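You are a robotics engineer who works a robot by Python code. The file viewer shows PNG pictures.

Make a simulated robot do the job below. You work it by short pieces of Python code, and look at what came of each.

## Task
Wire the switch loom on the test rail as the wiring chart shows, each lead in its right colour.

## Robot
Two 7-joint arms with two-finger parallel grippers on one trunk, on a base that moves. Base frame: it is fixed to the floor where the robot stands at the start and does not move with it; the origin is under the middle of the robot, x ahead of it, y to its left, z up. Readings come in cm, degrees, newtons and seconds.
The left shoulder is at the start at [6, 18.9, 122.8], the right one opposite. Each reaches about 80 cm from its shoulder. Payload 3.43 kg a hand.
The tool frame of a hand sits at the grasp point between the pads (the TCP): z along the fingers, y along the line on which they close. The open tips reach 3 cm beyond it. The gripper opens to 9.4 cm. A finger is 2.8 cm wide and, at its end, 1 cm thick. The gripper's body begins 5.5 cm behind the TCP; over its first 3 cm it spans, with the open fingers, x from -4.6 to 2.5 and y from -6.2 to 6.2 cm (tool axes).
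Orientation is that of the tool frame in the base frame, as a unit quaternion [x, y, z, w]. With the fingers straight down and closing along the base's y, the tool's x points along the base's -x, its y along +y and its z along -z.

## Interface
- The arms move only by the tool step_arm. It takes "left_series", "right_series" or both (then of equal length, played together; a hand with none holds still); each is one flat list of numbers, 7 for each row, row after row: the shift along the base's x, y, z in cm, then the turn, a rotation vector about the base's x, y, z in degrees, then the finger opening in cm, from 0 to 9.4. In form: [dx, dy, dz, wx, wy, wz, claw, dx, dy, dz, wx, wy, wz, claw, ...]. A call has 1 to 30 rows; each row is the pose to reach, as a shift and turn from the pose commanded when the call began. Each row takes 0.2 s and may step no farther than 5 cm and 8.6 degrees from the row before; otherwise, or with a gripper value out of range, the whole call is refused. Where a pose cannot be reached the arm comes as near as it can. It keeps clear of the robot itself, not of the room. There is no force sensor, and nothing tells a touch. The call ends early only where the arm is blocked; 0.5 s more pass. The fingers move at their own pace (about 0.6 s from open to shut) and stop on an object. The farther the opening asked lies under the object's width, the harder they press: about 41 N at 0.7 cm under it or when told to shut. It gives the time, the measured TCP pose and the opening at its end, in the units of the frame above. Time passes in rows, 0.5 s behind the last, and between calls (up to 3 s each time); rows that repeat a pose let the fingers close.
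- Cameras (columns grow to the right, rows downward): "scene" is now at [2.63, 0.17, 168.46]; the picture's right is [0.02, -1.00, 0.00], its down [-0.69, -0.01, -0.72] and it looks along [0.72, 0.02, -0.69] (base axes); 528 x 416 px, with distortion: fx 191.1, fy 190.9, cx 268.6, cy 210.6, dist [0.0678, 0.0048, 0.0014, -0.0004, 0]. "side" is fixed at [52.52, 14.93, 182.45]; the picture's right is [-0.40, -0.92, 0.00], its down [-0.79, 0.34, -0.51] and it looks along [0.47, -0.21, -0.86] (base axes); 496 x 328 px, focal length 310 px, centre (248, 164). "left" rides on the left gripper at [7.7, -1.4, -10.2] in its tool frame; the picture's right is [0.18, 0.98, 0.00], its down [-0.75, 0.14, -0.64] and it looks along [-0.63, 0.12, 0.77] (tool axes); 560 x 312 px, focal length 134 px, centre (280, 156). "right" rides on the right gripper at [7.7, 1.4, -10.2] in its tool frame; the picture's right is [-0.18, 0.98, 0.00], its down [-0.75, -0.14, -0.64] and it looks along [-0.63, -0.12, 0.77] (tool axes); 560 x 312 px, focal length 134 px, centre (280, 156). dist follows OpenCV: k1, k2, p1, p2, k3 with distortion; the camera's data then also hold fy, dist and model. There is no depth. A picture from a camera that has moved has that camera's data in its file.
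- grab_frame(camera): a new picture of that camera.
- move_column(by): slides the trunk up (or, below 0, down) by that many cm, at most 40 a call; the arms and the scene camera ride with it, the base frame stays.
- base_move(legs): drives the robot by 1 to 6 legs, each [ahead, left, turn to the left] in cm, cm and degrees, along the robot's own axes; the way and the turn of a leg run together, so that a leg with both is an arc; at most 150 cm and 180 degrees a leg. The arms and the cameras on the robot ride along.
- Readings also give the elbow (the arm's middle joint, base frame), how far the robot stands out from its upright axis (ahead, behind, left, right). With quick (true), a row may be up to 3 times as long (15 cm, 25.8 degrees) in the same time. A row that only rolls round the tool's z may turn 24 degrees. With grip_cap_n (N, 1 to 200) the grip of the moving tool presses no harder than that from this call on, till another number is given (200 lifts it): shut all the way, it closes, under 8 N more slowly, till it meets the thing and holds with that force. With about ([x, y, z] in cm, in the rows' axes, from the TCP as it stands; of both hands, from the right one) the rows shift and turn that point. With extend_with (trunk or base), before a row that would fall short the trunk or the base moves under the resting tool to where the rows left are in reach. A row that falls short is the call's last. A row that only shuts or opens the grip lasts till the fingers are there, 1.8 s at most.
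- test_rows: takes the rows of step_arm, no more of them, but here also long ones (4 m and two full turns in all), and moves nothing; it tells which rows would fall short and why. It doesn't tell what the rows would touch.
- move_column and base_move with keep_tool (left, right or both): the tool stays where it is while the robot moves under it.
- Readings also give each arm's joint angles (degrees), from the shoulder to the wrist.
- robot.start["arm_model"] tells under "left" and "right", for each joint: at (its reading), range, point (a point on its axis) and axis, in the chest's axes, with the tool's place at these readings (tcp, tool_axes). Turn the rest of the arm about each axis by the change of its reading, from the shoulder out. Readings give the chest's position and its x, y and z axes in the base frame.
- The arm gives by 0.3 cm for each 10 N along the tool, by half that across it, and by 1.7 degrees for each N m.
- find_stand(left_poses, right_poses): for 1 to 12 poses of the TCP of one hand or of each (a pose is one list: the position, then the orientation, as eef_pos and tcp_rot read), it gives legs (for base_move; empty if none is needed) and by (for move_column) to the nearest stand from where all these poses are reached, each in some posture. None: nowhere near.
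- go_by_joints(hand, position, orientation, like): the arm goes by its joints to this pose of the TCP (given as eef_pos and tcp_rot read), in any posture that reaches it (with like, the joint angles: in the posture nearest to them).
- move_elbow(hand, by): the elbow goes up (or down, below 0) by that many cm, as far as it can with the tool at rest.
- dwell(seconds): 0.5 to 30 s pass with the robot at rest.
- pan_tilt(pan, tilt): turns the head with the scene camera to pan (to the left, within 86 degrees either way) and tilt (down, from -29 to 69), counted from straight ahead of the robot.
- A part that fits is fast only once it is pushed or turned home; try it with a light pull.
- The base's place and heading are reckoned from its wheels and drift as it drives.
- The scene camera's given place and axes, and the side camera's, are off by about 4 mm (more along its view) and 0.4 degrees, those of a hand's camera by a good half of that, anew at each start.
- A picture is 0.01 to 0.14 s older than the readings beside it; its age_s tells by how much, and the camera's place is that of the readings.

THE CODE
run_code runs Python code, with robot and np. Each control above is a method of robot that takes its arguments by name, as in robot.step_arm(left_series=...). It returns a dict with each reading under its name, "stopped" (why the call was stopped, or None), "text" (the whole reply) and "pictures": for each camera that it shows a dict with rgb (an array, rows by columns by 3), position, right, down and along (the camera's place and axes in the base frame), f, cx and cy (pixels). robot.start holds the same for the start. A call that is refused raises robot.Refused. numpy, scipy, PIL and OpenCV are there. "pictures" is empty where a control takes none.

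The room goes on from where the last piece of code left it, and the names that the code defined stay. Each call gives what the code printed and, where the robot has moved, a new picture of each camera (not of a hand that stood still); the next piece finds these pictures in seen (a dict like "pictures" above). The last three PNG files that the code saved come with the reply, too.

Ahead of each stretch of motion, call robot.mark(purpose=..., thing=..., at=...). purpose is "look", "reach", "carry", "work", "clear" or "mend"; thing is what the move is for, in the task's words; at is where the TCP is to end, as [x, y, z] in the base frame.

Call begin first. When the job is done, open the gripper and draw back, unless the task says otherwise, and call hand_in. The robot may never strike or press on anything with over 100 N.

Request:
begin()

```text
The code runs in /workdir/runs/start0.
time_s: 0.0
left_eef_pos: [42.04, 14.49, 106.93]
left_tcp_rot: [0.0, 1.0, 0.0, -0.001]
left_gripper_width: 9.38
left_joint angles: [-6.9, 23.7, 11.7, 111.4, 0.0, 33.1, 6.9]
left_elbow: [24.39, 16.47, 148.22]
right_eef_pos: [42.36, -15.22, 99.4]
right_tcp_rot: [0.0, 1.0, 0.0, -0.001]
right_gripper_width: 9.38
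right_joint angles: [-5.7, 29.2, 23.1, 104.4, 0.0, 23.2, 5.8]
right_elbow: [28.38, -16.6, 143.39]
trunk travel left (down, up): [-80.0, 19.0]
robot x, y, heading: [0.35, -0.11, 0.4]
stands out: [46.9, 23.0, 26.2, 26.1]
chest position: [0.29, 0.04, 122.87]
chest axes: [[1.0, 0.0, -0.0017], [0.0, 1.0, 0.0], [0.0017, 0.0, 1.0]]
head pan, tilt: [1.2, 43.6]
at 0 s; pictures: scene, right, left, side
```

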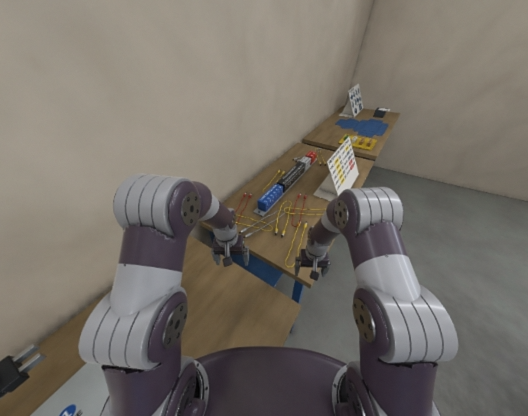

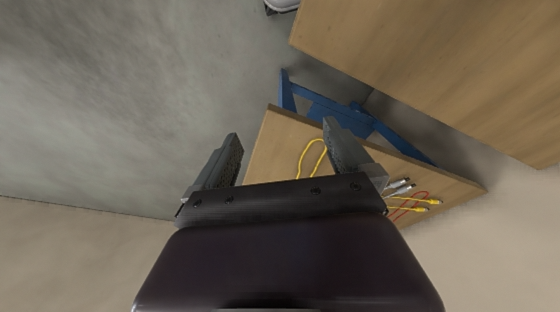

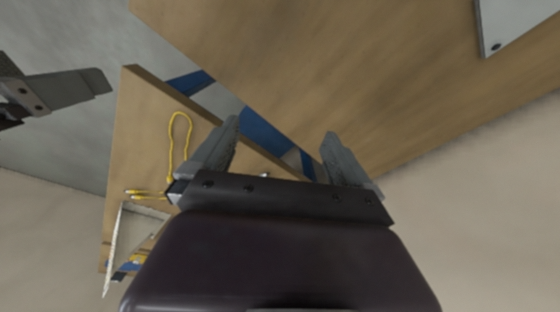

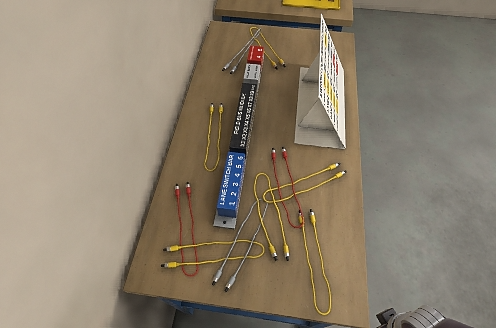

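```python
from PIL import Image
import numpy as np, json
print(robot.start.keys())
for k,v in robot.start.items():
    if k not in ('pictures',): print(k, v)
P=robot.start['pictures']
for c,p in P.items():
    print(c,{k:(v if k!='rgb' else v.shape) for k,v in p.items()})
def up(rgb,box=None,s=3,name='a.png'):
    im=Image.fromarray(np.asarray(rgb).astype(np.uint8))
    if box: im=im.crop(box)
    im=im.resize((int(im.width*s),int(im.height*s)),Image.LANCZOS)
    im.save(name)
up(P['side']['rgb'],(110,0,390,328),4,'a.png')
up(P['scene']['rgb'],(190,70,410,300),5,'b.png')
```

```text
dict_keys(['stopped', 'text', 'time_s', 'left_eef_pos', 'left_tcp_rot', 'left_gripper_width', 'left_joint angles', 'left_elbow', 'right_eef_pos', 'right_tcp_rot', 'right_gripper_width', 'right_joint angles', 'right_elbow', 'trunk travel left (down, up)', 'robot x, y, heading', 'stands out', 'chest position', 'chest axes', 'head pan, tilt', 'pictures', 'arm_model'])
stopped None
text time_s: 0.0
left_eef_pos: [42.04, 14.49, 106.93]
left_tcp_rot: [0.0, 1.0, 0.0, -0.001]
left_gripper_width: 9.38
left_joint angles: [-6.9, 23.7, 11.7, 111.4, 0.0, 33.1, 6.9]
left_elbow: [24.39, 16.47, 148.22]
right_eef_pos: [42.36, -15.22, 99.4]
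right_tcp_rot: [0.0, 1.0, 0.0, -0.001]
right_gripper_width: 9.38
right_joint angles: [-5.7, 29.2, 23.1, 104.4, 0.0, 23.2, 5.8]
right_elbow: [28.38, -16.6, 143.39]
trunk travel left (down, up): [-80.0, 19.0]
robot x, y, heading: [0.35, -0.11, 0.4]
stands out: [46.9, 23.0, 26.2, 26.1]
chest position: [0.29, 0.04, 122.87]
chest axes: [[1.0, 0.0, -0.0017], [0.0, 1.0, 0.0], [0.0017, 0.0, 1.0]]
head pan, tilt: [1.2, 43.6]
time_s 0.0
left_eef_pos [42.04, 14.49, 106.93]
left_tcp_rot [0.0, 1.0, 0.0, -0.001]
left_gripper_width 9.38
left_joint angles [-6.9, 23.7, 11.7, 111.4, 0.0, 33.1, 6.9]
left_elbow [24.39, 16.47, 148.22]
right_eef_pos [42.36, -15.22, 99.4]
right_tcp_rot [0.0, 1.0, 0.0, -0.001]
right_gripper_width 9.38
right_joint angles [-5.7, 29.2, 23.1, 104.4, 0.0, 23.2, 5.8]
right_elbow [28.38, -16.6, 143.39]
trunk travel left (down, up) [-80.0, 19.0]
robot x, y, heading [0.35, -0.11, 0.4]
stands out [46.9, 23.0, 26.2, 26.1]
chest position [0.29, 0.04, 122.87]
chest axes [[1.0, 0.0, -0.0017], [0.0, 1.0, 0.0], [0.0017, 0.0, 1.0]]
head pan, tilt [1.2, 43.6]
arm_model {'left': {'at': [-6.94, 23.74, 11.7, 111.41, -0.01, 33.11, 6.95], 'range': [[-129.0, 129.0], [-18.0, 155.0], [-26.0, 95.0], [2.0, 147.0], [-164.0, 164.0], [-115.0, 55.0], [-172.0, 172.0]], 'point': [[5.8, 18.88, -9.95], [5.79, 18.88, 0.05], [12.11, 18.11, 14.59], [24.03, 16.66, 25.54], [31.62, 15.74, 20.2], [41.63, 14.52, 4.82], [41.65, 14.52, -2.18]], 'axis': [[-0.0017, 0.0, 1.0], [0.1209, 0.9927, 0.0002], [0.1209, 0.9927, 0.0002], [0.1209, 0.9927, 0.0002], [-0.5443, 0.0661, 0.8363], [0.1211, 0.9926, 0.0003], [-0.0024, 0.0, 1.0]], 'slides': [False, False, False, False, False, False, False], 'tcp': [41.68, 14.52, -15.68], 'tool_axes': [[-1.0, 0.0001, -0.0024], [0.0001, 1.0, 0.0], [0.0024, 0.0, -1.0]]}, 'right': {'at':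 [-5.75, 29.21, 23.14, 104.42, -0.02, 23.19, 5.77], 'range': [[-129.0, 129.0], [-18.0, 155.0], [-26.0, 95.0], [2.0, 147.0], [-164.0, 164.0], [-115.0, 55.0], [-172.0, 172.0]], 'point': [[5.8, -18.88, -9.95], [5.79, -18.88, 0.05], [13.47, -18.11, 13.92], [28.07, -16.63, 20.9], [34.65, -15.97, 14.33], [41.9, -15.25, -2.56], [41.92, -15.25, -9.56]], 'axis': [[0.0017, 0.0, -1.0], [-0.1002, 0.995, -0.0002], [-0.1002, 0.995, -0.0002], [-0.1002, 0.995, -0.0002], [0.3941, 0.0395, -0.9182], [-0.1005, 0.9949, -0.0003], [0.0025, -0.0001, -1.0]], 'slides': [False, False, False, False, False, False, False], 'tcp': [41.95, -15.25, -23.06], 'tool_axes': [[-1.0, 0.0, -0.0025], [0.0, 1.0, -0.0001], [0.0025, -0.0001, -1.0]]}}
scene {'position': array([  2.63,   0.17, 168.46]), 'right': array([ 0.021 , -0.9998,  0.    ]), 'down': array([-0.6904, -0.0144, -0.7233]), 'along': array([ 0.7231,  0.0152, -0.6906]), 'f': 191.1, 'cx': 268.6, 'cy': 210.6, 'fy': 190.9, 'dist': array([ 0.0678,  0.0048,  0.0014, -0.0004,  0.    ]), 'model': 'radial', 'age_s': 0.055, 'rgb': (416, 528, 3)}
right {'position': array([ 34.67, -13.84, 109.76]), 'right': array([ 0.1843,  0.9829, -0.0015]), 'down': array([ 0.7541, -0.1405,  0.6416]), 'along': array([ 0.6304, -0.1194, -0.7671]), 'f': 133.9, 'cx': 280.0, 'cy': 156.0, 'age_s': 0.043, 'rgb': (312, 560, 3)}
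left {'position': array([ 34.38,  13.01, 117.01]), 'right': array([-1.837e-01,  9.830e-01,  7.000e-04]), 'down': array([0.7544, 0.1406, 0.6412]), 'along': array([ 0.6302,  0.1183, -0.7674]), 'f': 133.9, 'cx': 280.0, 'cy': 156.0, 'age_s': 0.026, 'rgb': (312, 560, 3)}
side {'position': array([ 52.52,  14.93, 182.45]), 'right': array([-0.4004, -0.9163,  0.    ]), 'down': array([-0.7864,  0.3436, -0.5134]), 'along': array([ 0.4704, -0.2056, -0.8582]), 'f': 309.6, 'cx': 248.0, 'cy': 164.0, 'age_s': 0.043, 'rgb': (328, 496, 3)}
at 0 s; pictures: a.png, b.png
```

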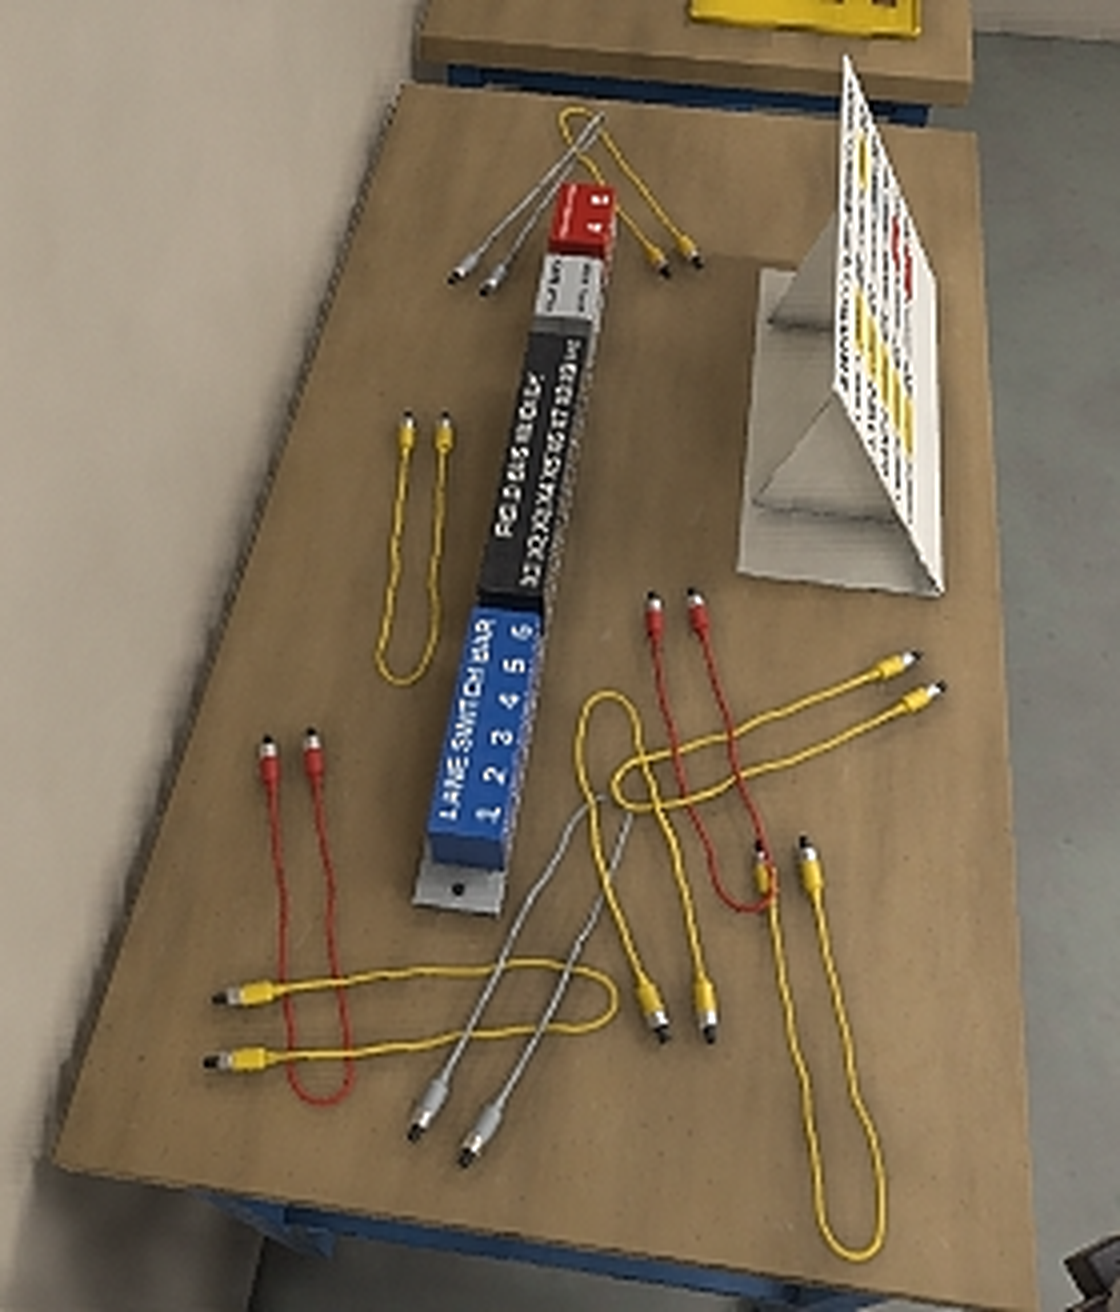

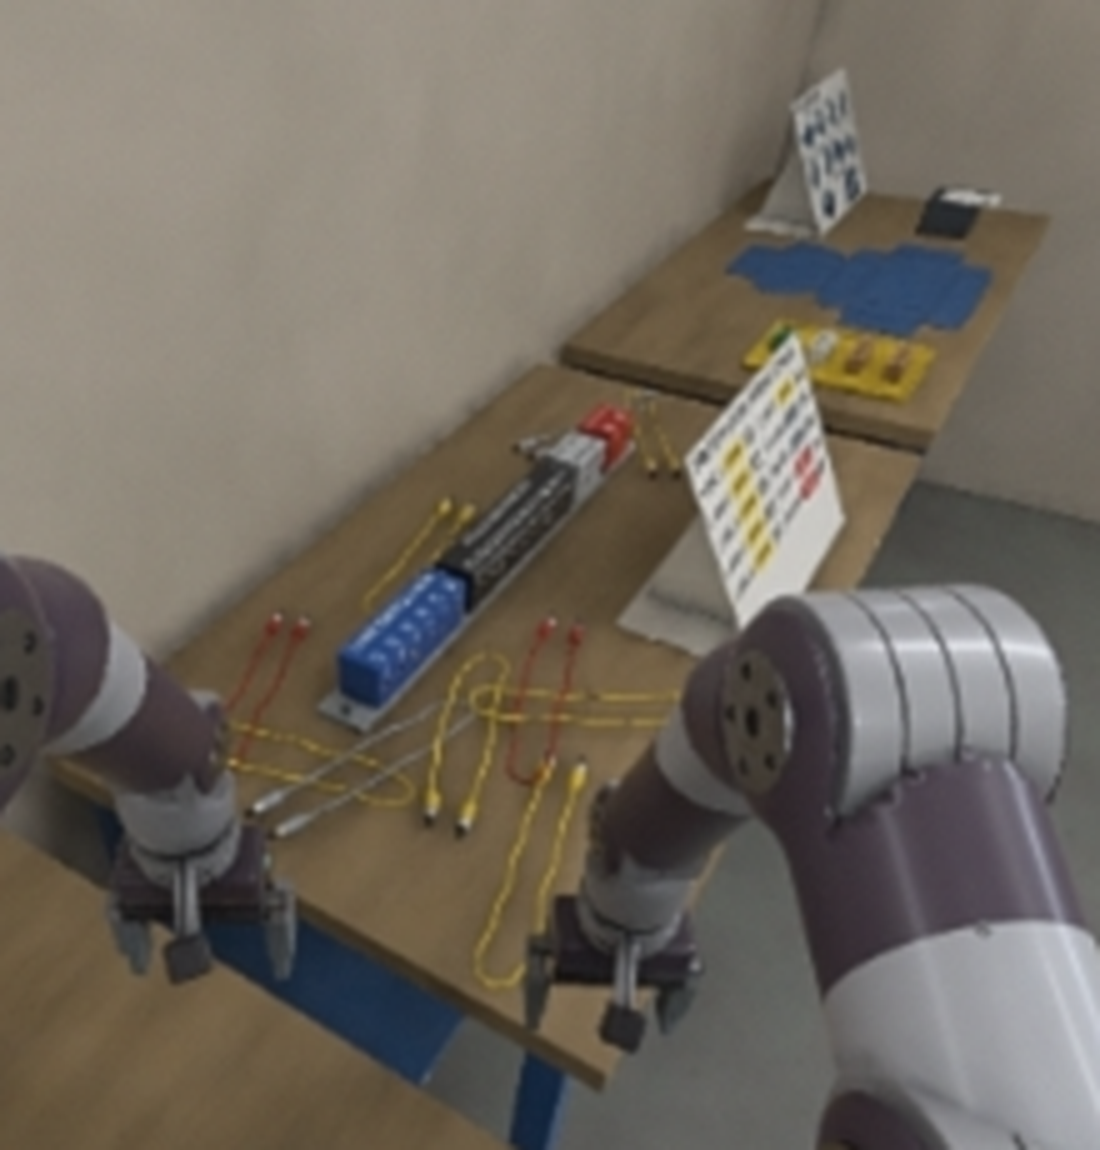

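```python
import cv2
from scipy.spatial.transform import Rotation as R
np.set_printoptions(precision=2,suppress=True,linewidth=150)
def Kd(p):
    K=np.array([[p['f'],0,p['cx']],[0,p.get('fy',p['f']),p['cy']],[0,0,1.]])
    d=np.array(p['dist'],float) if p.get('dist') is not None else np.zeros(5)
    return K,d
def Rc(p): return np.array([p['right'],p['down'],p['along']],float)
def ray(p,uv):
    K,d=Kd(p)
    x=cv2.undistortPointsIter(np.array([[uv]],float),K,d,None,None,(3,100,1e-9))[0,0] if hasattr(cv2,'undistortPointsIter') else cv2.undistortPoints(np.array([[uv]],float),K,d)[0,0]
    v=Rc(p).T@np.array([x[0],x[1],1.]); return np.array(p['position'],float),v/np.linalg.norm(v)
def onz(p,uv,z):
    o,v=ray(p,uv); return o+v*(z-o[2])/v[2]
def proj(p,X):
    X=np.atleast_2d(np.array(X,float)); K,d=Kd(p)
    c=(X-np.array(p['position']))@Rc(p).T
    uv,_=cv2.projectPoints(c,np.zeros(3),np.zeros(3),K,d); return uv[:,0].squeeze()
def tri(*obs):
    A=np.zeros((3,3));b=np.zeros(3);rs=[]
    for p,uv in obs:
        o,v=ray(p,uv);M=np.eye(3)-np.outer(v,v);A+=M;b+=M@o;rs.append((o,M))
    X=np.linalg.solve(A,b); return X,[round(float(np.linalg.norm(M@(X-o))),2) for o,M in rs]
S0=P['side'];C0=P['scene']
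sd=lambda x,y:(110+x/4-.5,y/4-.5)
sc=lambda x,y:(190+x/5-.5,70+y/5-.5)
for n,a,b in [('farL',sd(402,86),sc(541,365)),('farR',sd(975,133),sc(922,457)),('screw',sd(458,889),sc(346,710)),('charttopL',sd(835,388),sc(685,452)),('charttopR',sd(846,55),sc(793,332)),('red1',sd(654,603),sc(549,623)),('yel',sd(658,1025),sc(431,812)),('gr',sd(419,1128),sc(254,808)),('blue tl',sd(429,829),sc(339,655))]:
    print(n,*tri((S0,a),(C0,b)))
```

```text
farL [194.8  -25.68  82.36] [0.02, 0.02]
farR [155.46 -87.15  83.58] [0.15, 0.15]
screw [88.45  7.97 85.67] [0.19, 0.19]
charttopL [104.2  -31.01 112.58] [0.18, 0.18]
charttopR [141.27 -53.81 111.17] [0.2, 0.2]
red1 [107.85 -19.34  84.53] [0.28, 0.28]
yel [72.02 -2.36 85.75] [0.01, 0.01]
gr [72.27 17.37 85.75] [0.18, 0.18]
blue tl [91.6   8.76 92.02] [0.22, 0.22]
at 0 s; pictures: none, as the robot has not moved
```

```python
for n,a in [('nearL',sd(55,1165)),('farL',sd(402,86)),('farR',sd(975,133)),('R2',sd(1033,1280)),('nearedge',sd(860,1295)),('standNR',sd(942,595)),('standNL',sd(738,570)),('standFL',sd(762,269)),('railNL',sd(414,906)),('railNR',sd(500,915))]:
    print(n,onz(S0,a,85))
print(onz(C0,sc(605,1075),85))
def ortho(p,O,ex,ey,w,h,s):
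    # image x along ex, image y along -ey ; O is top-left
    u,v=np.meshgrid(np.arange(int(w*s))/s,np.arange(int(h*s))/s)
    X=np.array(O)[None,None]+u[...,None]*np.array(ex)-v[...,None]*np.array(ey)
    K,d=Kd(p);c=(X-np.array(p['position']))@Rc(p).T
    z=c[...,2];x=c[...,0]/z;y=c[...,1]/z;r2=x*x+y*y
    k=1+d[0]*r2+d[1]*r2*r2+d[4]*r2**3
    xd=x*k+2*d[2]*x*y+d[3]*(r2+2*x*x);yd=y*k+d[2]*(r2+2*y*y)+2*d[3]*x*y
    mx=(K[0,0]*xd+K[0,2]).astype(np.float32);my=(K[1,1]*yd+K[1,2]).astype(np.float32)
    mx[z<=0]=-10
    return cv2.remap(np.asarray(p['rgb']).astype(np.uint8),mx,my,cv2.INTER_CUBIC)
im=ortho(C0,[260,120,85],[0,-1,0],[1,0,0],280,330,3);Image.fromarray(im).save('a.png')
im=ortho(C0,[260,120,0],[0,-1,0],[1,0,0],350,330,3);Image.fromarray(im).save('b.png')
```

```text
nearL [80.78 42.68 85.  ]
farL [191.03 -24.59  85.  ]
farR [154.09 -85.9   85.  ]
R2 [ 45.58 -18.9   85.  ]
nearedge [49.65 -7.24 85.  ]
standNR [ 97.6  -44.82  85.  ]
standNL [107.88 -28.49  85.  ]
standFL [143.43 -50.43  85.  ]
railNL [88.84 11.56 85.  ]
railNR [85.31  5.4  85.  ]
[ 42.72 -17.66  85.  ]
at 0 s; pictures: a.png, b.png
```

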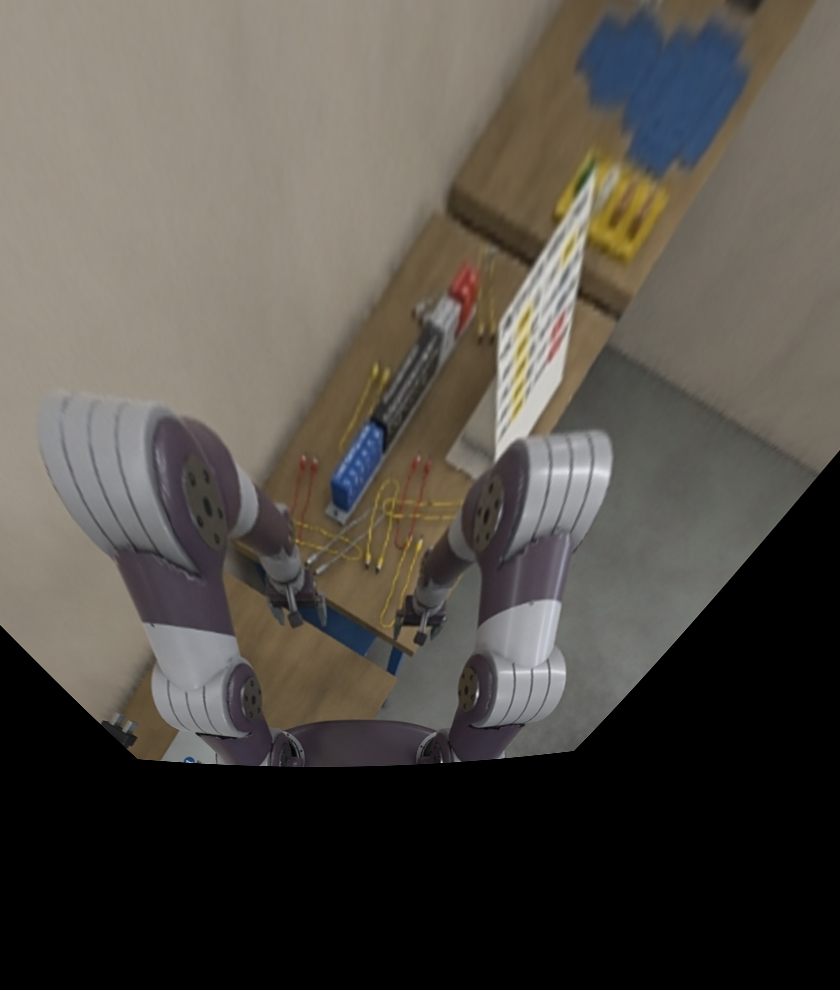

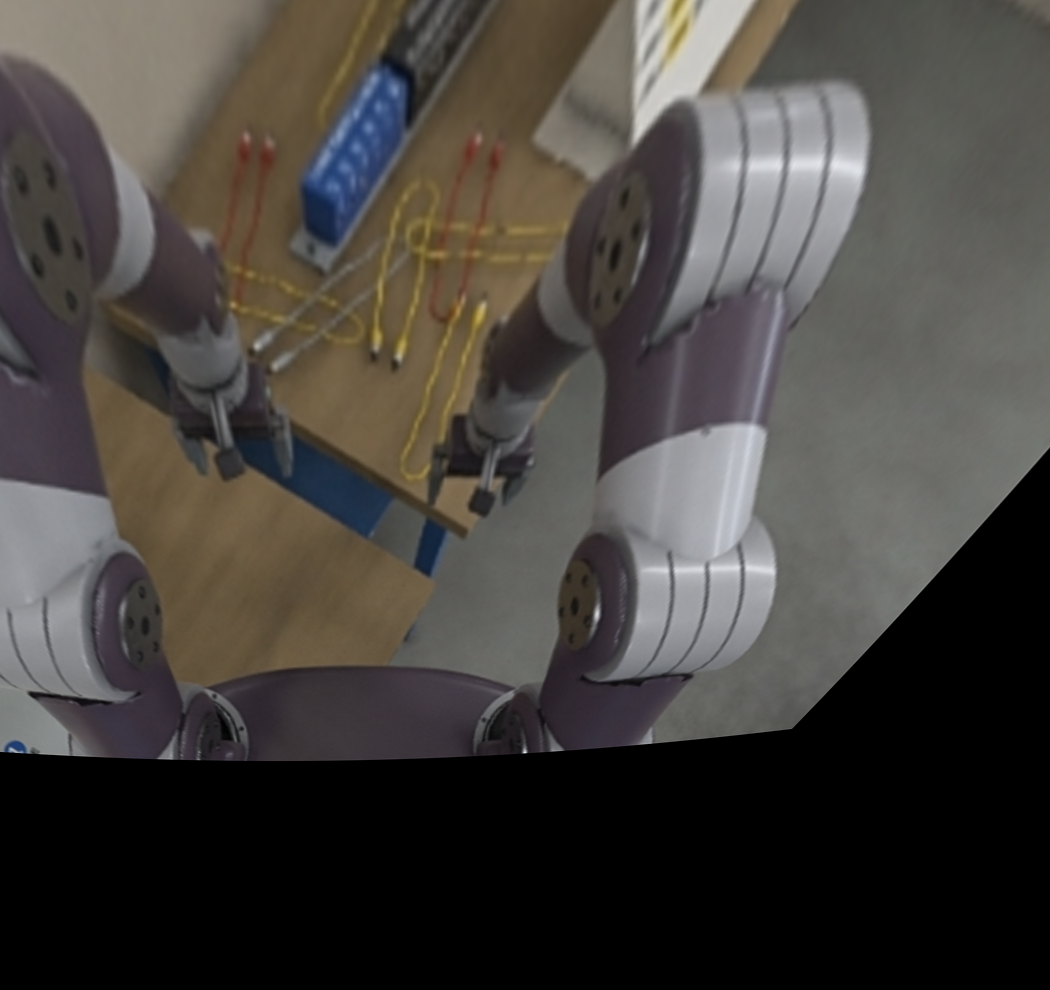

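```python
up(P['right']['rgb'],(200,0,560,230),3,'a.png')
up(P['left']['rgb'],(60,0,560,312),2.4,'b.png')
up(P['scene']['rgb'],(0,200,400,416),3,'c.png')
print(tri((C0,(300,305)),(P['right'],(290,43)),(P['left'],(130,8))))
print(tri((C0,(311,285)),(P['right'],(269,104)),(P['left'],(124,66))))
```

```text
(array([ 34.57, -12.37,  83.92]), [0.16, 0.25, 0.17])
(array([ 43.23, -17.86,  83.82]), [0.3, 0.42, 0.47])
at 0 s; pictures: a.png, b.png, c.png
```

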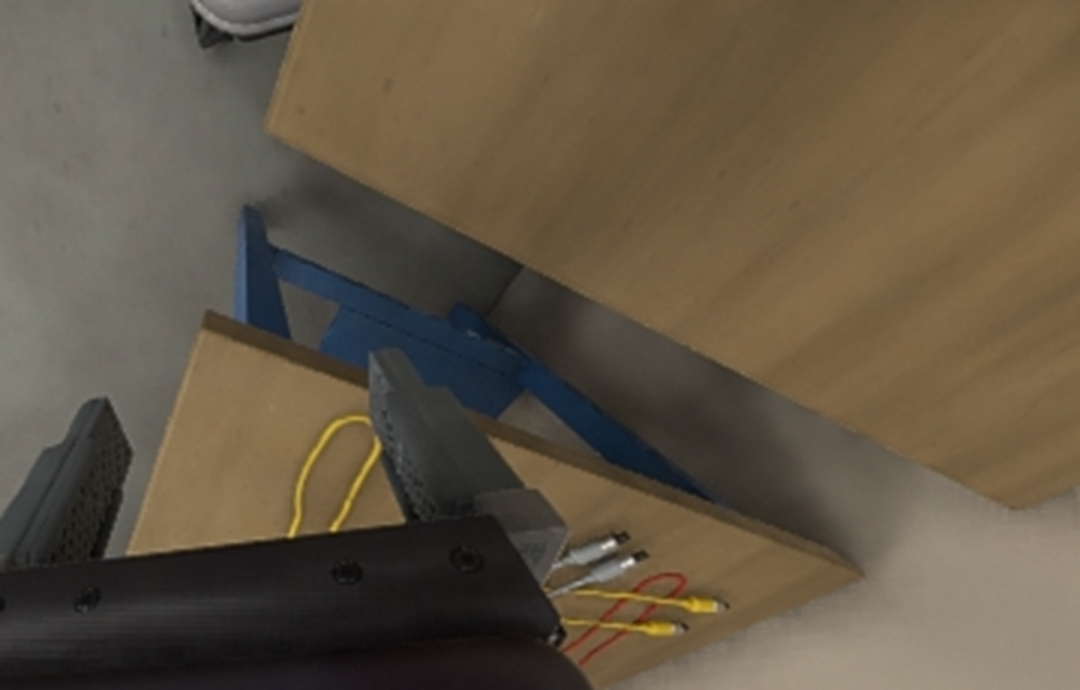

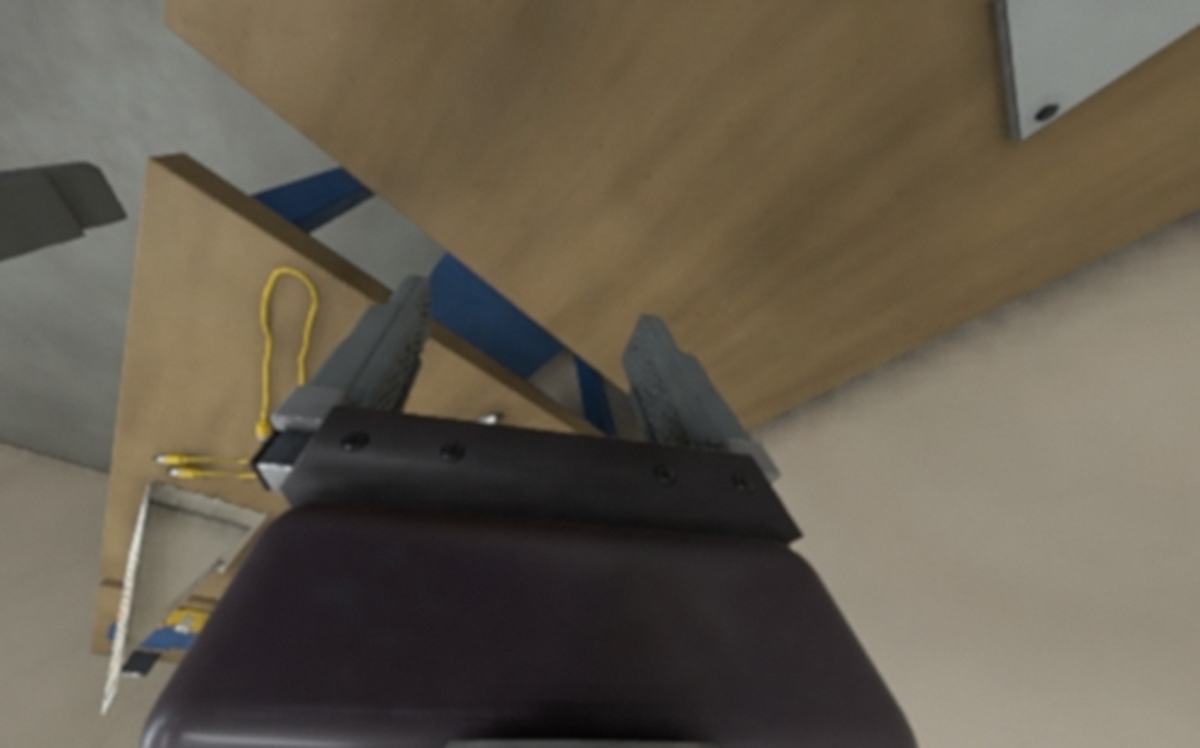

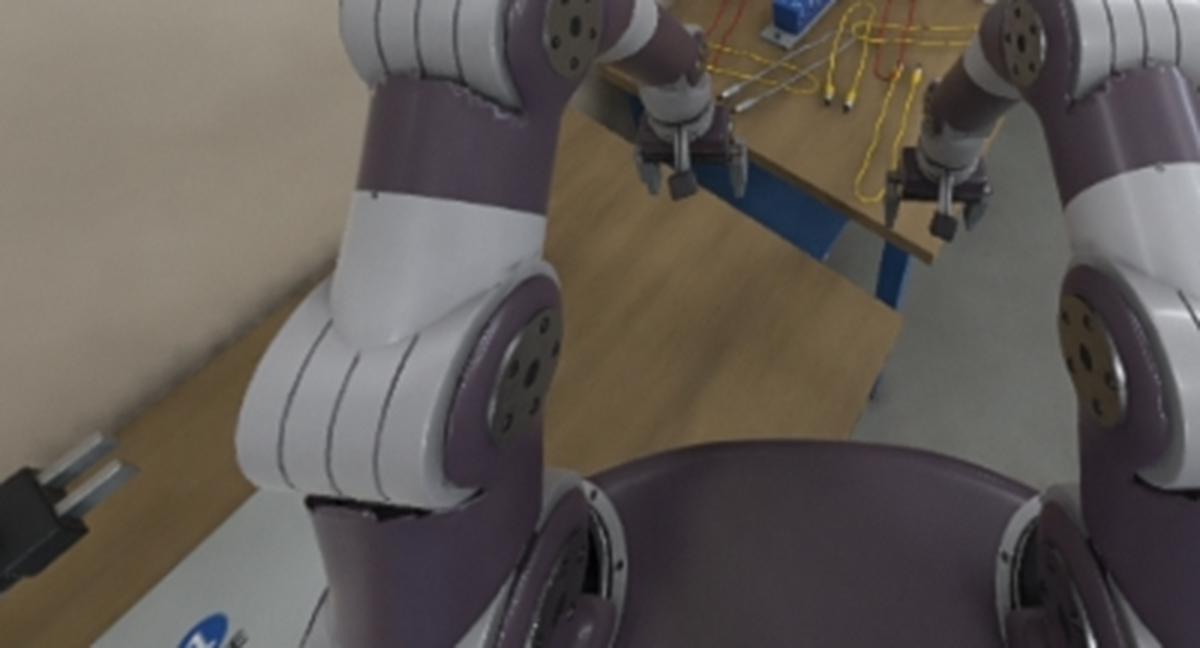

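```python
import time
robot.mark(purpose="look",thing="the aisle in front of the test rail",at=[42.0,14.5,106.9])
r=robot.pan_tilt(pan=-75,tilt=48)
print(r['text'])
```

```text
time_s: 1.9
left_eef_pos: [42.05, 14.48, 106.95]
left_tcp_rot: [0.0, 1.0, 0.0, -0.001]
left_gripper_width: 9.38
left_joint angles: [-6.9, 23.8, 11.7, 111.3, 0.0, 33.2, 6.9]
left_elbow: [24.39, 16.47, 148.22]
right_eef_pos: [42.36, -15.22, 99.41]
right_tcp_rot: [0.0, 1.0, 0.0, -0.001]
right_gripper_width: 9.38
right_joint angles: [-5.7, 29.2, 23.1, 104.4, 0.0, 23.3, 5.7]
right_elbow: [28.38, -16.6, 143.39]
trunk travel left (down, up): [-80.0, 19.0]
robot x, y, heading: [0.35, -0.11, 0.4]
stands out: [46.9, 23.0, 26.2, 26.1]
chest position: [0.29, 0.04, 122.87]
chest axes: [[1.0, 0.0, -0.0017], [0.0, 1.0, 0.0], [0.0017, 0.0, 1.0]]
head pan, tilt: [-75.1, 47.9]
at 2 s; pictures: scene, side
```

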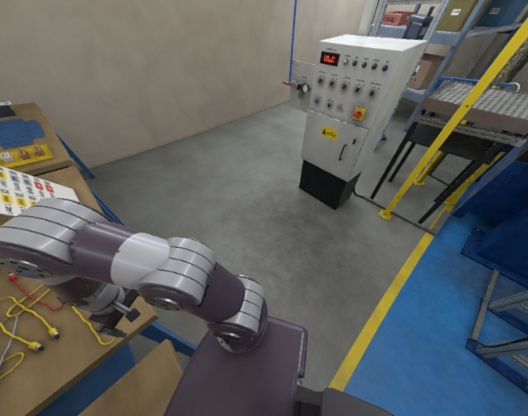

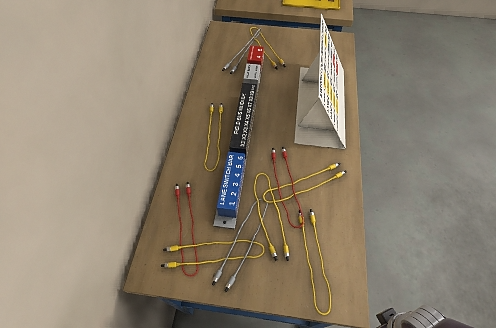

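```python
C1=seen['scene']
O=np.array([43.2,-17.9,0]); e=np.array([154.5-43.2,-86.3+17.9,0]); eu=e/np.linalg.norm(e); ew=np.array([-eu[1],eu[0],0]); ez=np.array([0,0,1.])
print(eu,np.degrees(np.arctan2(ew[1],ew[0])))
T=lambda X:np.array([(X-O)@eu,(X-O)@ew,X[2]])
B=lambda u,w,z:O+u*eu+w*ew+z*ez
for n,uv in [('cab',(335,208)),('cab2',(300,187)),('rack',(466,345)),('post',(385,216)),('line',(335,388))]:
    X=onz(C1,uv,0);print(n,X,T(X))
print(T(np.zeros(3)))
im=ortho(seen['side'],B(-5,80,85),eu,ew,145,90,9);Image.fromarray(im).save('a.png')
up(C1['rgb'],(0,150,120,230),8,'b.png')
```

```text
[ 0.85 -0.52  0.  ] 58.426976930881736
cab [ -40.13 -178.6     0.  ] [  13.15 -180.54    0.  ]
cab2 [   5.67 -205.72    0.  ] [  66.36 -179.67    0.  ]
rack [-127.36  -69.56    0.  ] [-118.26 -133.32    0.  ]
post [ -93.94 -180.31    0.  ] [ -31.81 -210.18    0.  ]
line [-43.15 -21.17   0.  ] [-71.86 -48.     0.  ]
[-46.18  -7.37   0.  ]
at 2 s; pictures: a.png, b.png
```

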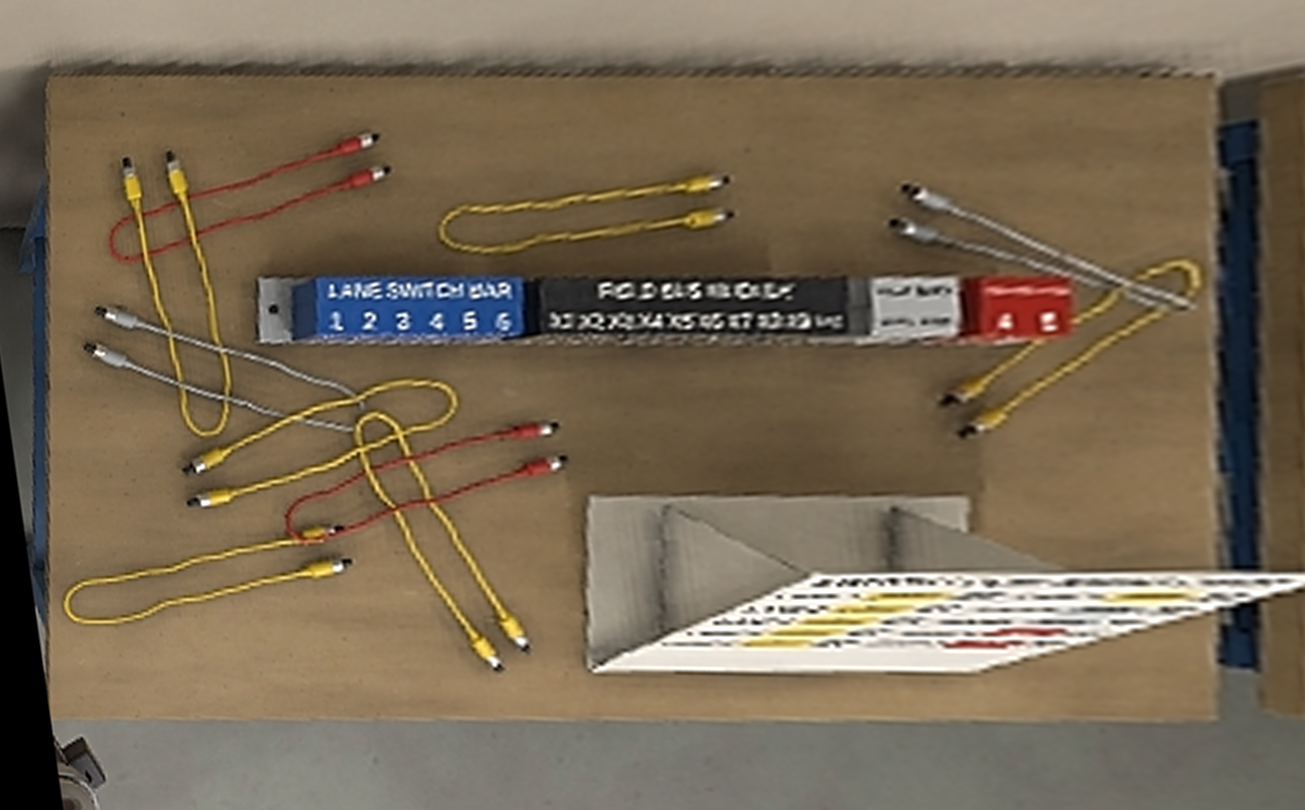

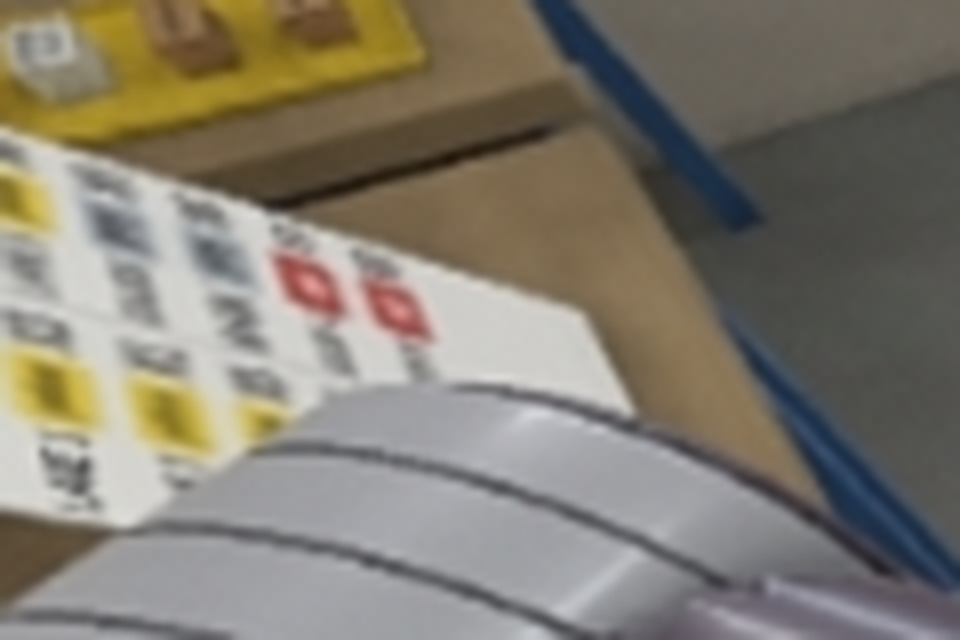

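```python
HEAD=np.degrees(np.arctan2(ew[1],ew[0]))
def rot2(a): a=np.radians(a);return np.array([[np.cos(a),-np.sin(a)],[np.sin(a),np.cos(a)]])
def arc_leg(p0,p1):
    d=rot2(-p0[2])@(np.array(p1[:2])-np.array(p0[:2]));th=p1[2]-p0[2]
    if abs(th)>1e-3:
        t=np.radians(th); d=rot2(-th/2)@d*(t/2)/np.sin(t/2)
    return [float(d[0]),float(d[1]),float(th)]
p0=np.array(r['robot x, y, heading']);l1=[-12,-22,0]
p1=np.r_[p0[:2]+rot2(p0[2])@np.array(l1[:2]),p0[2]]
g=np.r_[B(81,-40,0)[:2],HEAD]
l2=arc_leg(p1,g);print(l2,g)
robot.mark(purpose="look",thing="the wiring chart",at=[float(x) for x in B(96,2,99.4)])
r=robot.base_move(legs=[l1,l2]);print(r['text'])
r=robot.pan_tilt(pan=0,tilt=52)
print(T(np.r_[r['robot x, y, heading'][:2],0]))
```

```text
[56.44157633000588, -118.35098967268446, 58.02697693088174] [ 91.27 -94.39  58.43]
time_s: 10.0
left_eef_pos: [99.59, -51.42, 107.0]
left_tcp_rot: [-0.491, 0.871, 0.0, -0.001]
left_gripper_width: 9.38
left_joint angles: [-6.9, 23.7, 11.7, 111.4, 0.0, 33.2, 6.9]
left_elbow: [88.86, -65.65, 148.45]
right_eef_pos: [125.3, -66.56, 99.56]
right_tcp_rot: [-0.493, 0.87, -0.001, -0.001]
right_gripper_width: 9.38
right_joint angles: [-5.7, 29.2, 23.1, 104.4, 0.0, 23.3, 5.8]
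right_elbow: [119.08, -79.32, 143.57]
trunk travel left (down, up): [-80.0, 19.0]
robot x, y, heading: [90.64, -94.89, 59.1]
stands out: [46.9, 26.3, 26.7, 26.6]
chest position: [90.51, -94.66, 122.73]
chest axes: [[0.5144, 0.8575, -0.0013], [-0.8575, 0.5144, -0.0004], [0.0003, 0.0013, 1.0]]
head pan, tilt: [-75.1, 47.9]
cut short: leg 2
[ 80.72 -40.76   0.  ]
at 12 s; pictures: scene, right, left, side
```

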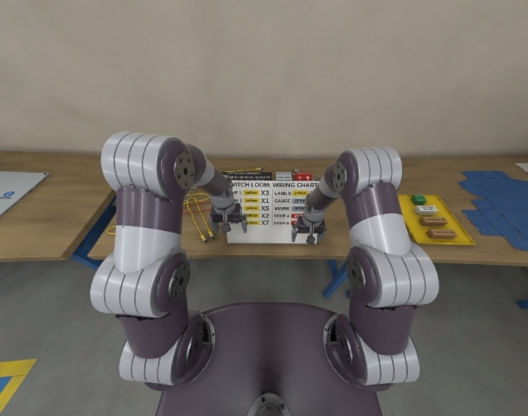

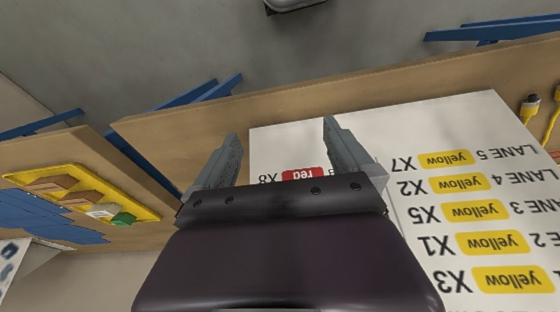

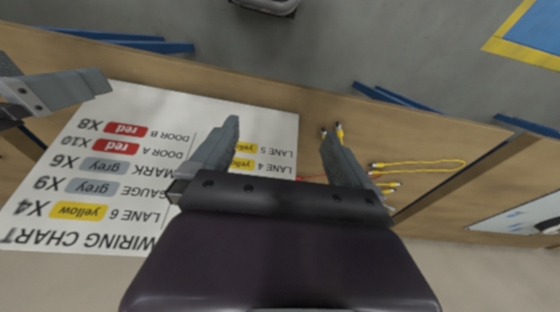

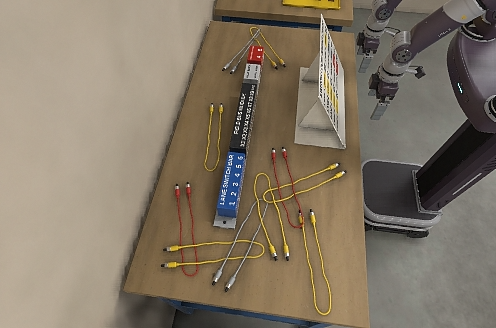

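```python
S2=dict(seen)
up(np.rot90(seen['right']['rgb'],2),(0,0,320,240),3.5,'a.png')
up(np.rot90(seen['left']['rgb'],2),(240,40,560,250),3.5,'b.png')
up(seen['scene']['rgb'],(180,150,360,300),6,'c.png')
print(r['text'])
```

```text
time_s: 11.9
left_eef_pos: [99.55, -51.45, 106.92]
left_tcp_rot: [-0.491, 0.871, 0.0, -0.001]
left_gripper_width: 9.38
left_joint angles: [-6.9, 23.8, 11.7, 111.3, 0.0, 33.2, 6.9]
left_elbow: [88.86, -65.65, 148.45]
right_eef_pos: [125.37, -66.47, 99.55]
right_tcp_rot: [-0.493, 0.87, -0.001, -0.001]
right_gripper_width: 9.38
right_joint angles: [-5.7, 29.2, 23.1, 104.4, 0.0, 23.3, 5.7]
right_elbow: [119.08, -79.32, 143.57]
trunk travel left (down, up): [-80.0, 19.0]
robot x, y, heading: [90.63, -94.89, 59.1]
stands out: [46.9, 26.3, 26.7, 26.6]
chest position: [90.51, -94.72, 122.77]
chest axes: [[0.5145, 0.8575, -0.0017], [-0.8575, 0.5145, 0.0], [0.0009, 0.0015, 1.0]]
head pan, tilt: [0.1, 52.0]
at 12 s; pictures: a.png, b.png, c.png
```

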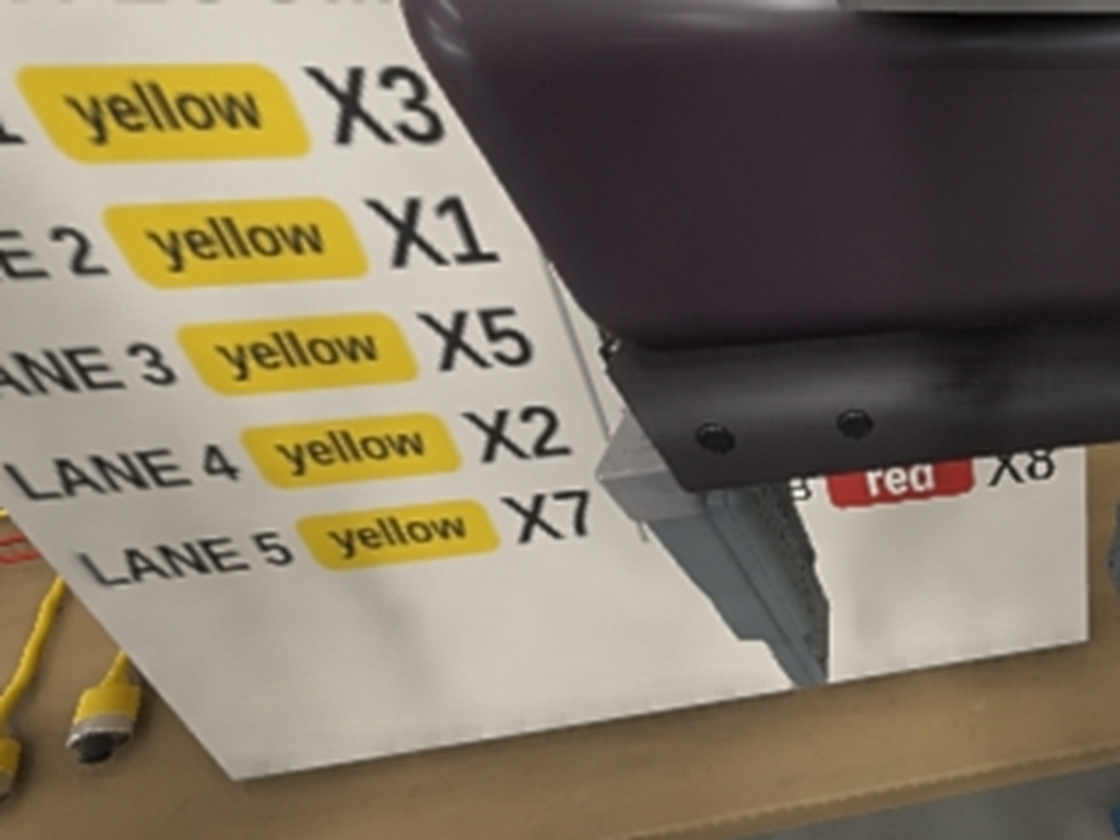

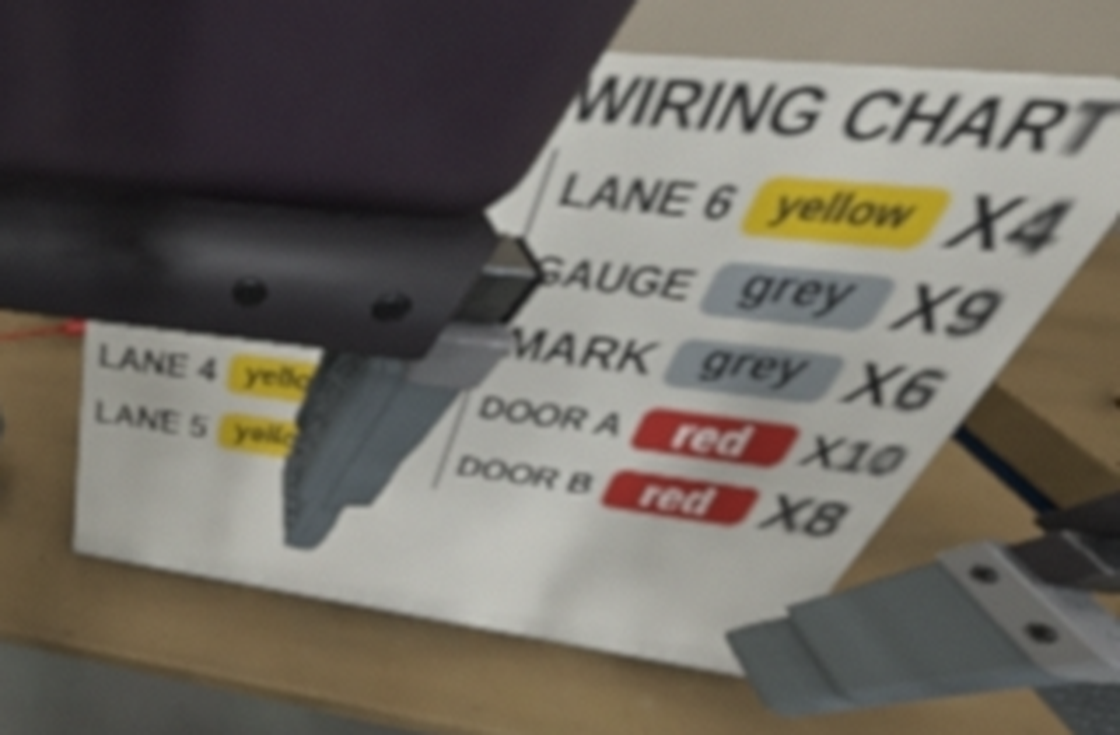

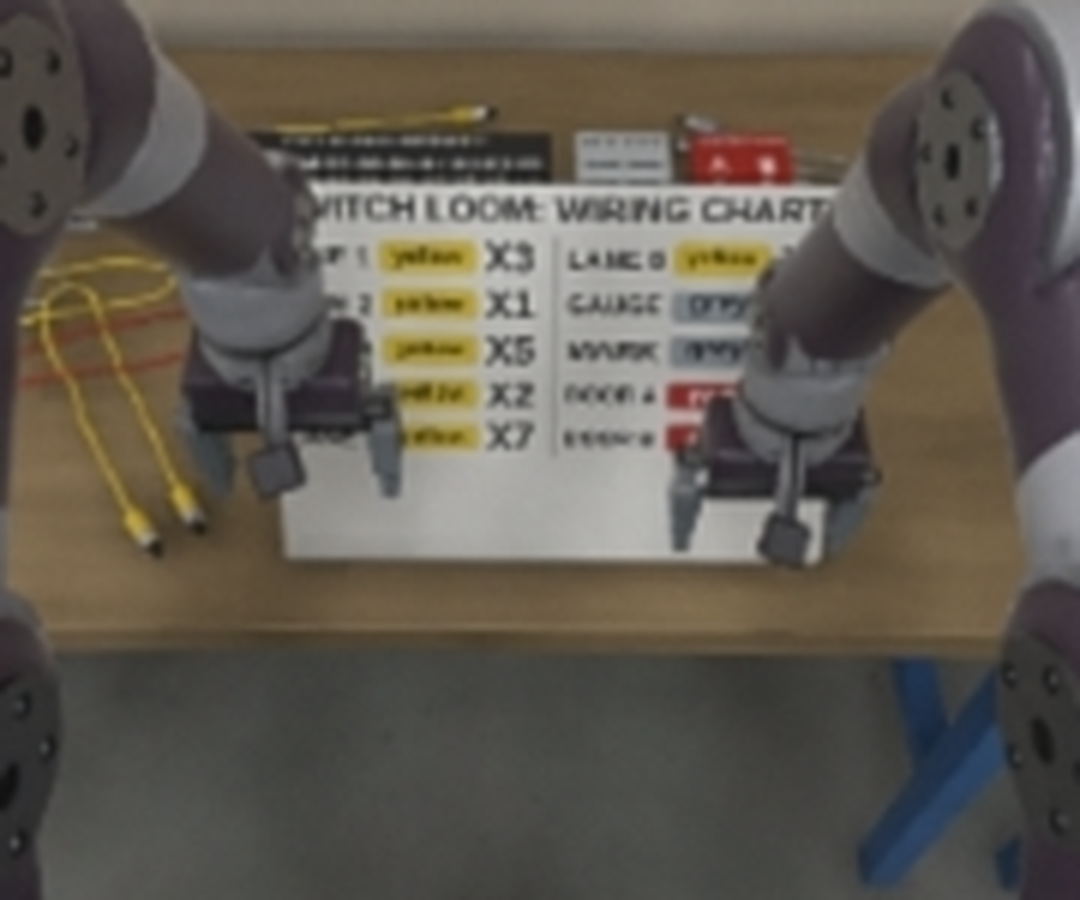

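```python
from PIL import ImageDraw
def ann(p,box,s,pts=(),lines=(),name='a.png',rot=False,rgb=None):
    im=Image.fromarray(np.asarray(p['rgb'] if rgb is None else rgb).astype(np.uint8)).crop(box)
    im=im.resize((int(im.width*s),int(im.height*s)),Image.BICUBIC);d=ImageDraw.Draw(im)
    f=lambda X:(proj(p,X)+.5-np.array(box[:2]))*s
    for X,lab in pts:
        x,y=f(X);d.ellipse([x-2,y-2,x+2,y+2],fill=(0,255,255));d.text((x+4,y-4),str(lab),fill=(0,255,0))
    for L in lines:
        d.line([tuple(f(X)) for X in L],fill=(255,0,255))
    if rot: im=im.rotate(180)
    im.save(name)
c=np.array(r['chest position']);ax=np.array(r['chest axes'])
pts=[(np.r_[(c+ax[0]*x)[:2],z],f'{x},{z}') for x in (14,0,-14) for z in (20,60,80,90,100,110,120)]
ann(seen['side'],(340,0,496,260),5,pts)
C2=seen['scene']
f6=lambda x,y:(180+x/6-.5,150+y/6-.5)
for n,a in [('standL',f6(283,557)),('standR',f6(826,561)),('edgeL',f6(50,628)),('edgeR',f6(990,638)),('backL',f6(200,48)),('backR',f6(900,52))]:
    print(n,T(onz(C2,a,84.5)))
print(T(onz(S0,sd(942,595),84.5)))
for h in ('left','right'): print(h,T(np.array(r[h+'_eef_pos'])))
Rr=seen['right'];Ll=seen['left']
rr=lambda x,y:(559-(x/3.5-.5),311-(y/3.5-.5)); ll=lambda x,y:(559-(240+x/3.5-.5),311-(40+y/3.5-.5))
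X,e=tri((C2,f6(283,557)),(Rr,rr(232,780)),(Ll,ll(75,550)));print(T(X),e)
X,e=tri((C2,f6(826,561)),(Rr,rr(1087,638)));print(T(X),e)
```

```text
standL [59.75  5.84 84.5 ]
standR [103.47   6.    84.5 ]
edgeL [42.95 -0.28 84.5 ]
edgeR [114.89  -0.31  84.5 ]
backL [40.67 71.79 84.5 ]
backR [121.27  71.95  84.5 ]
[60.8   5.41 84.5 ]
left [ 65.57   0.92 106.92]
right [95.44  1.64 99.55]
[60.11  5.48 85.45] [0.19, 0.2, 0.15]
[105.61  10.22  76.65] [0.04, 0.04]
at 12 s; pictures: a.png
```

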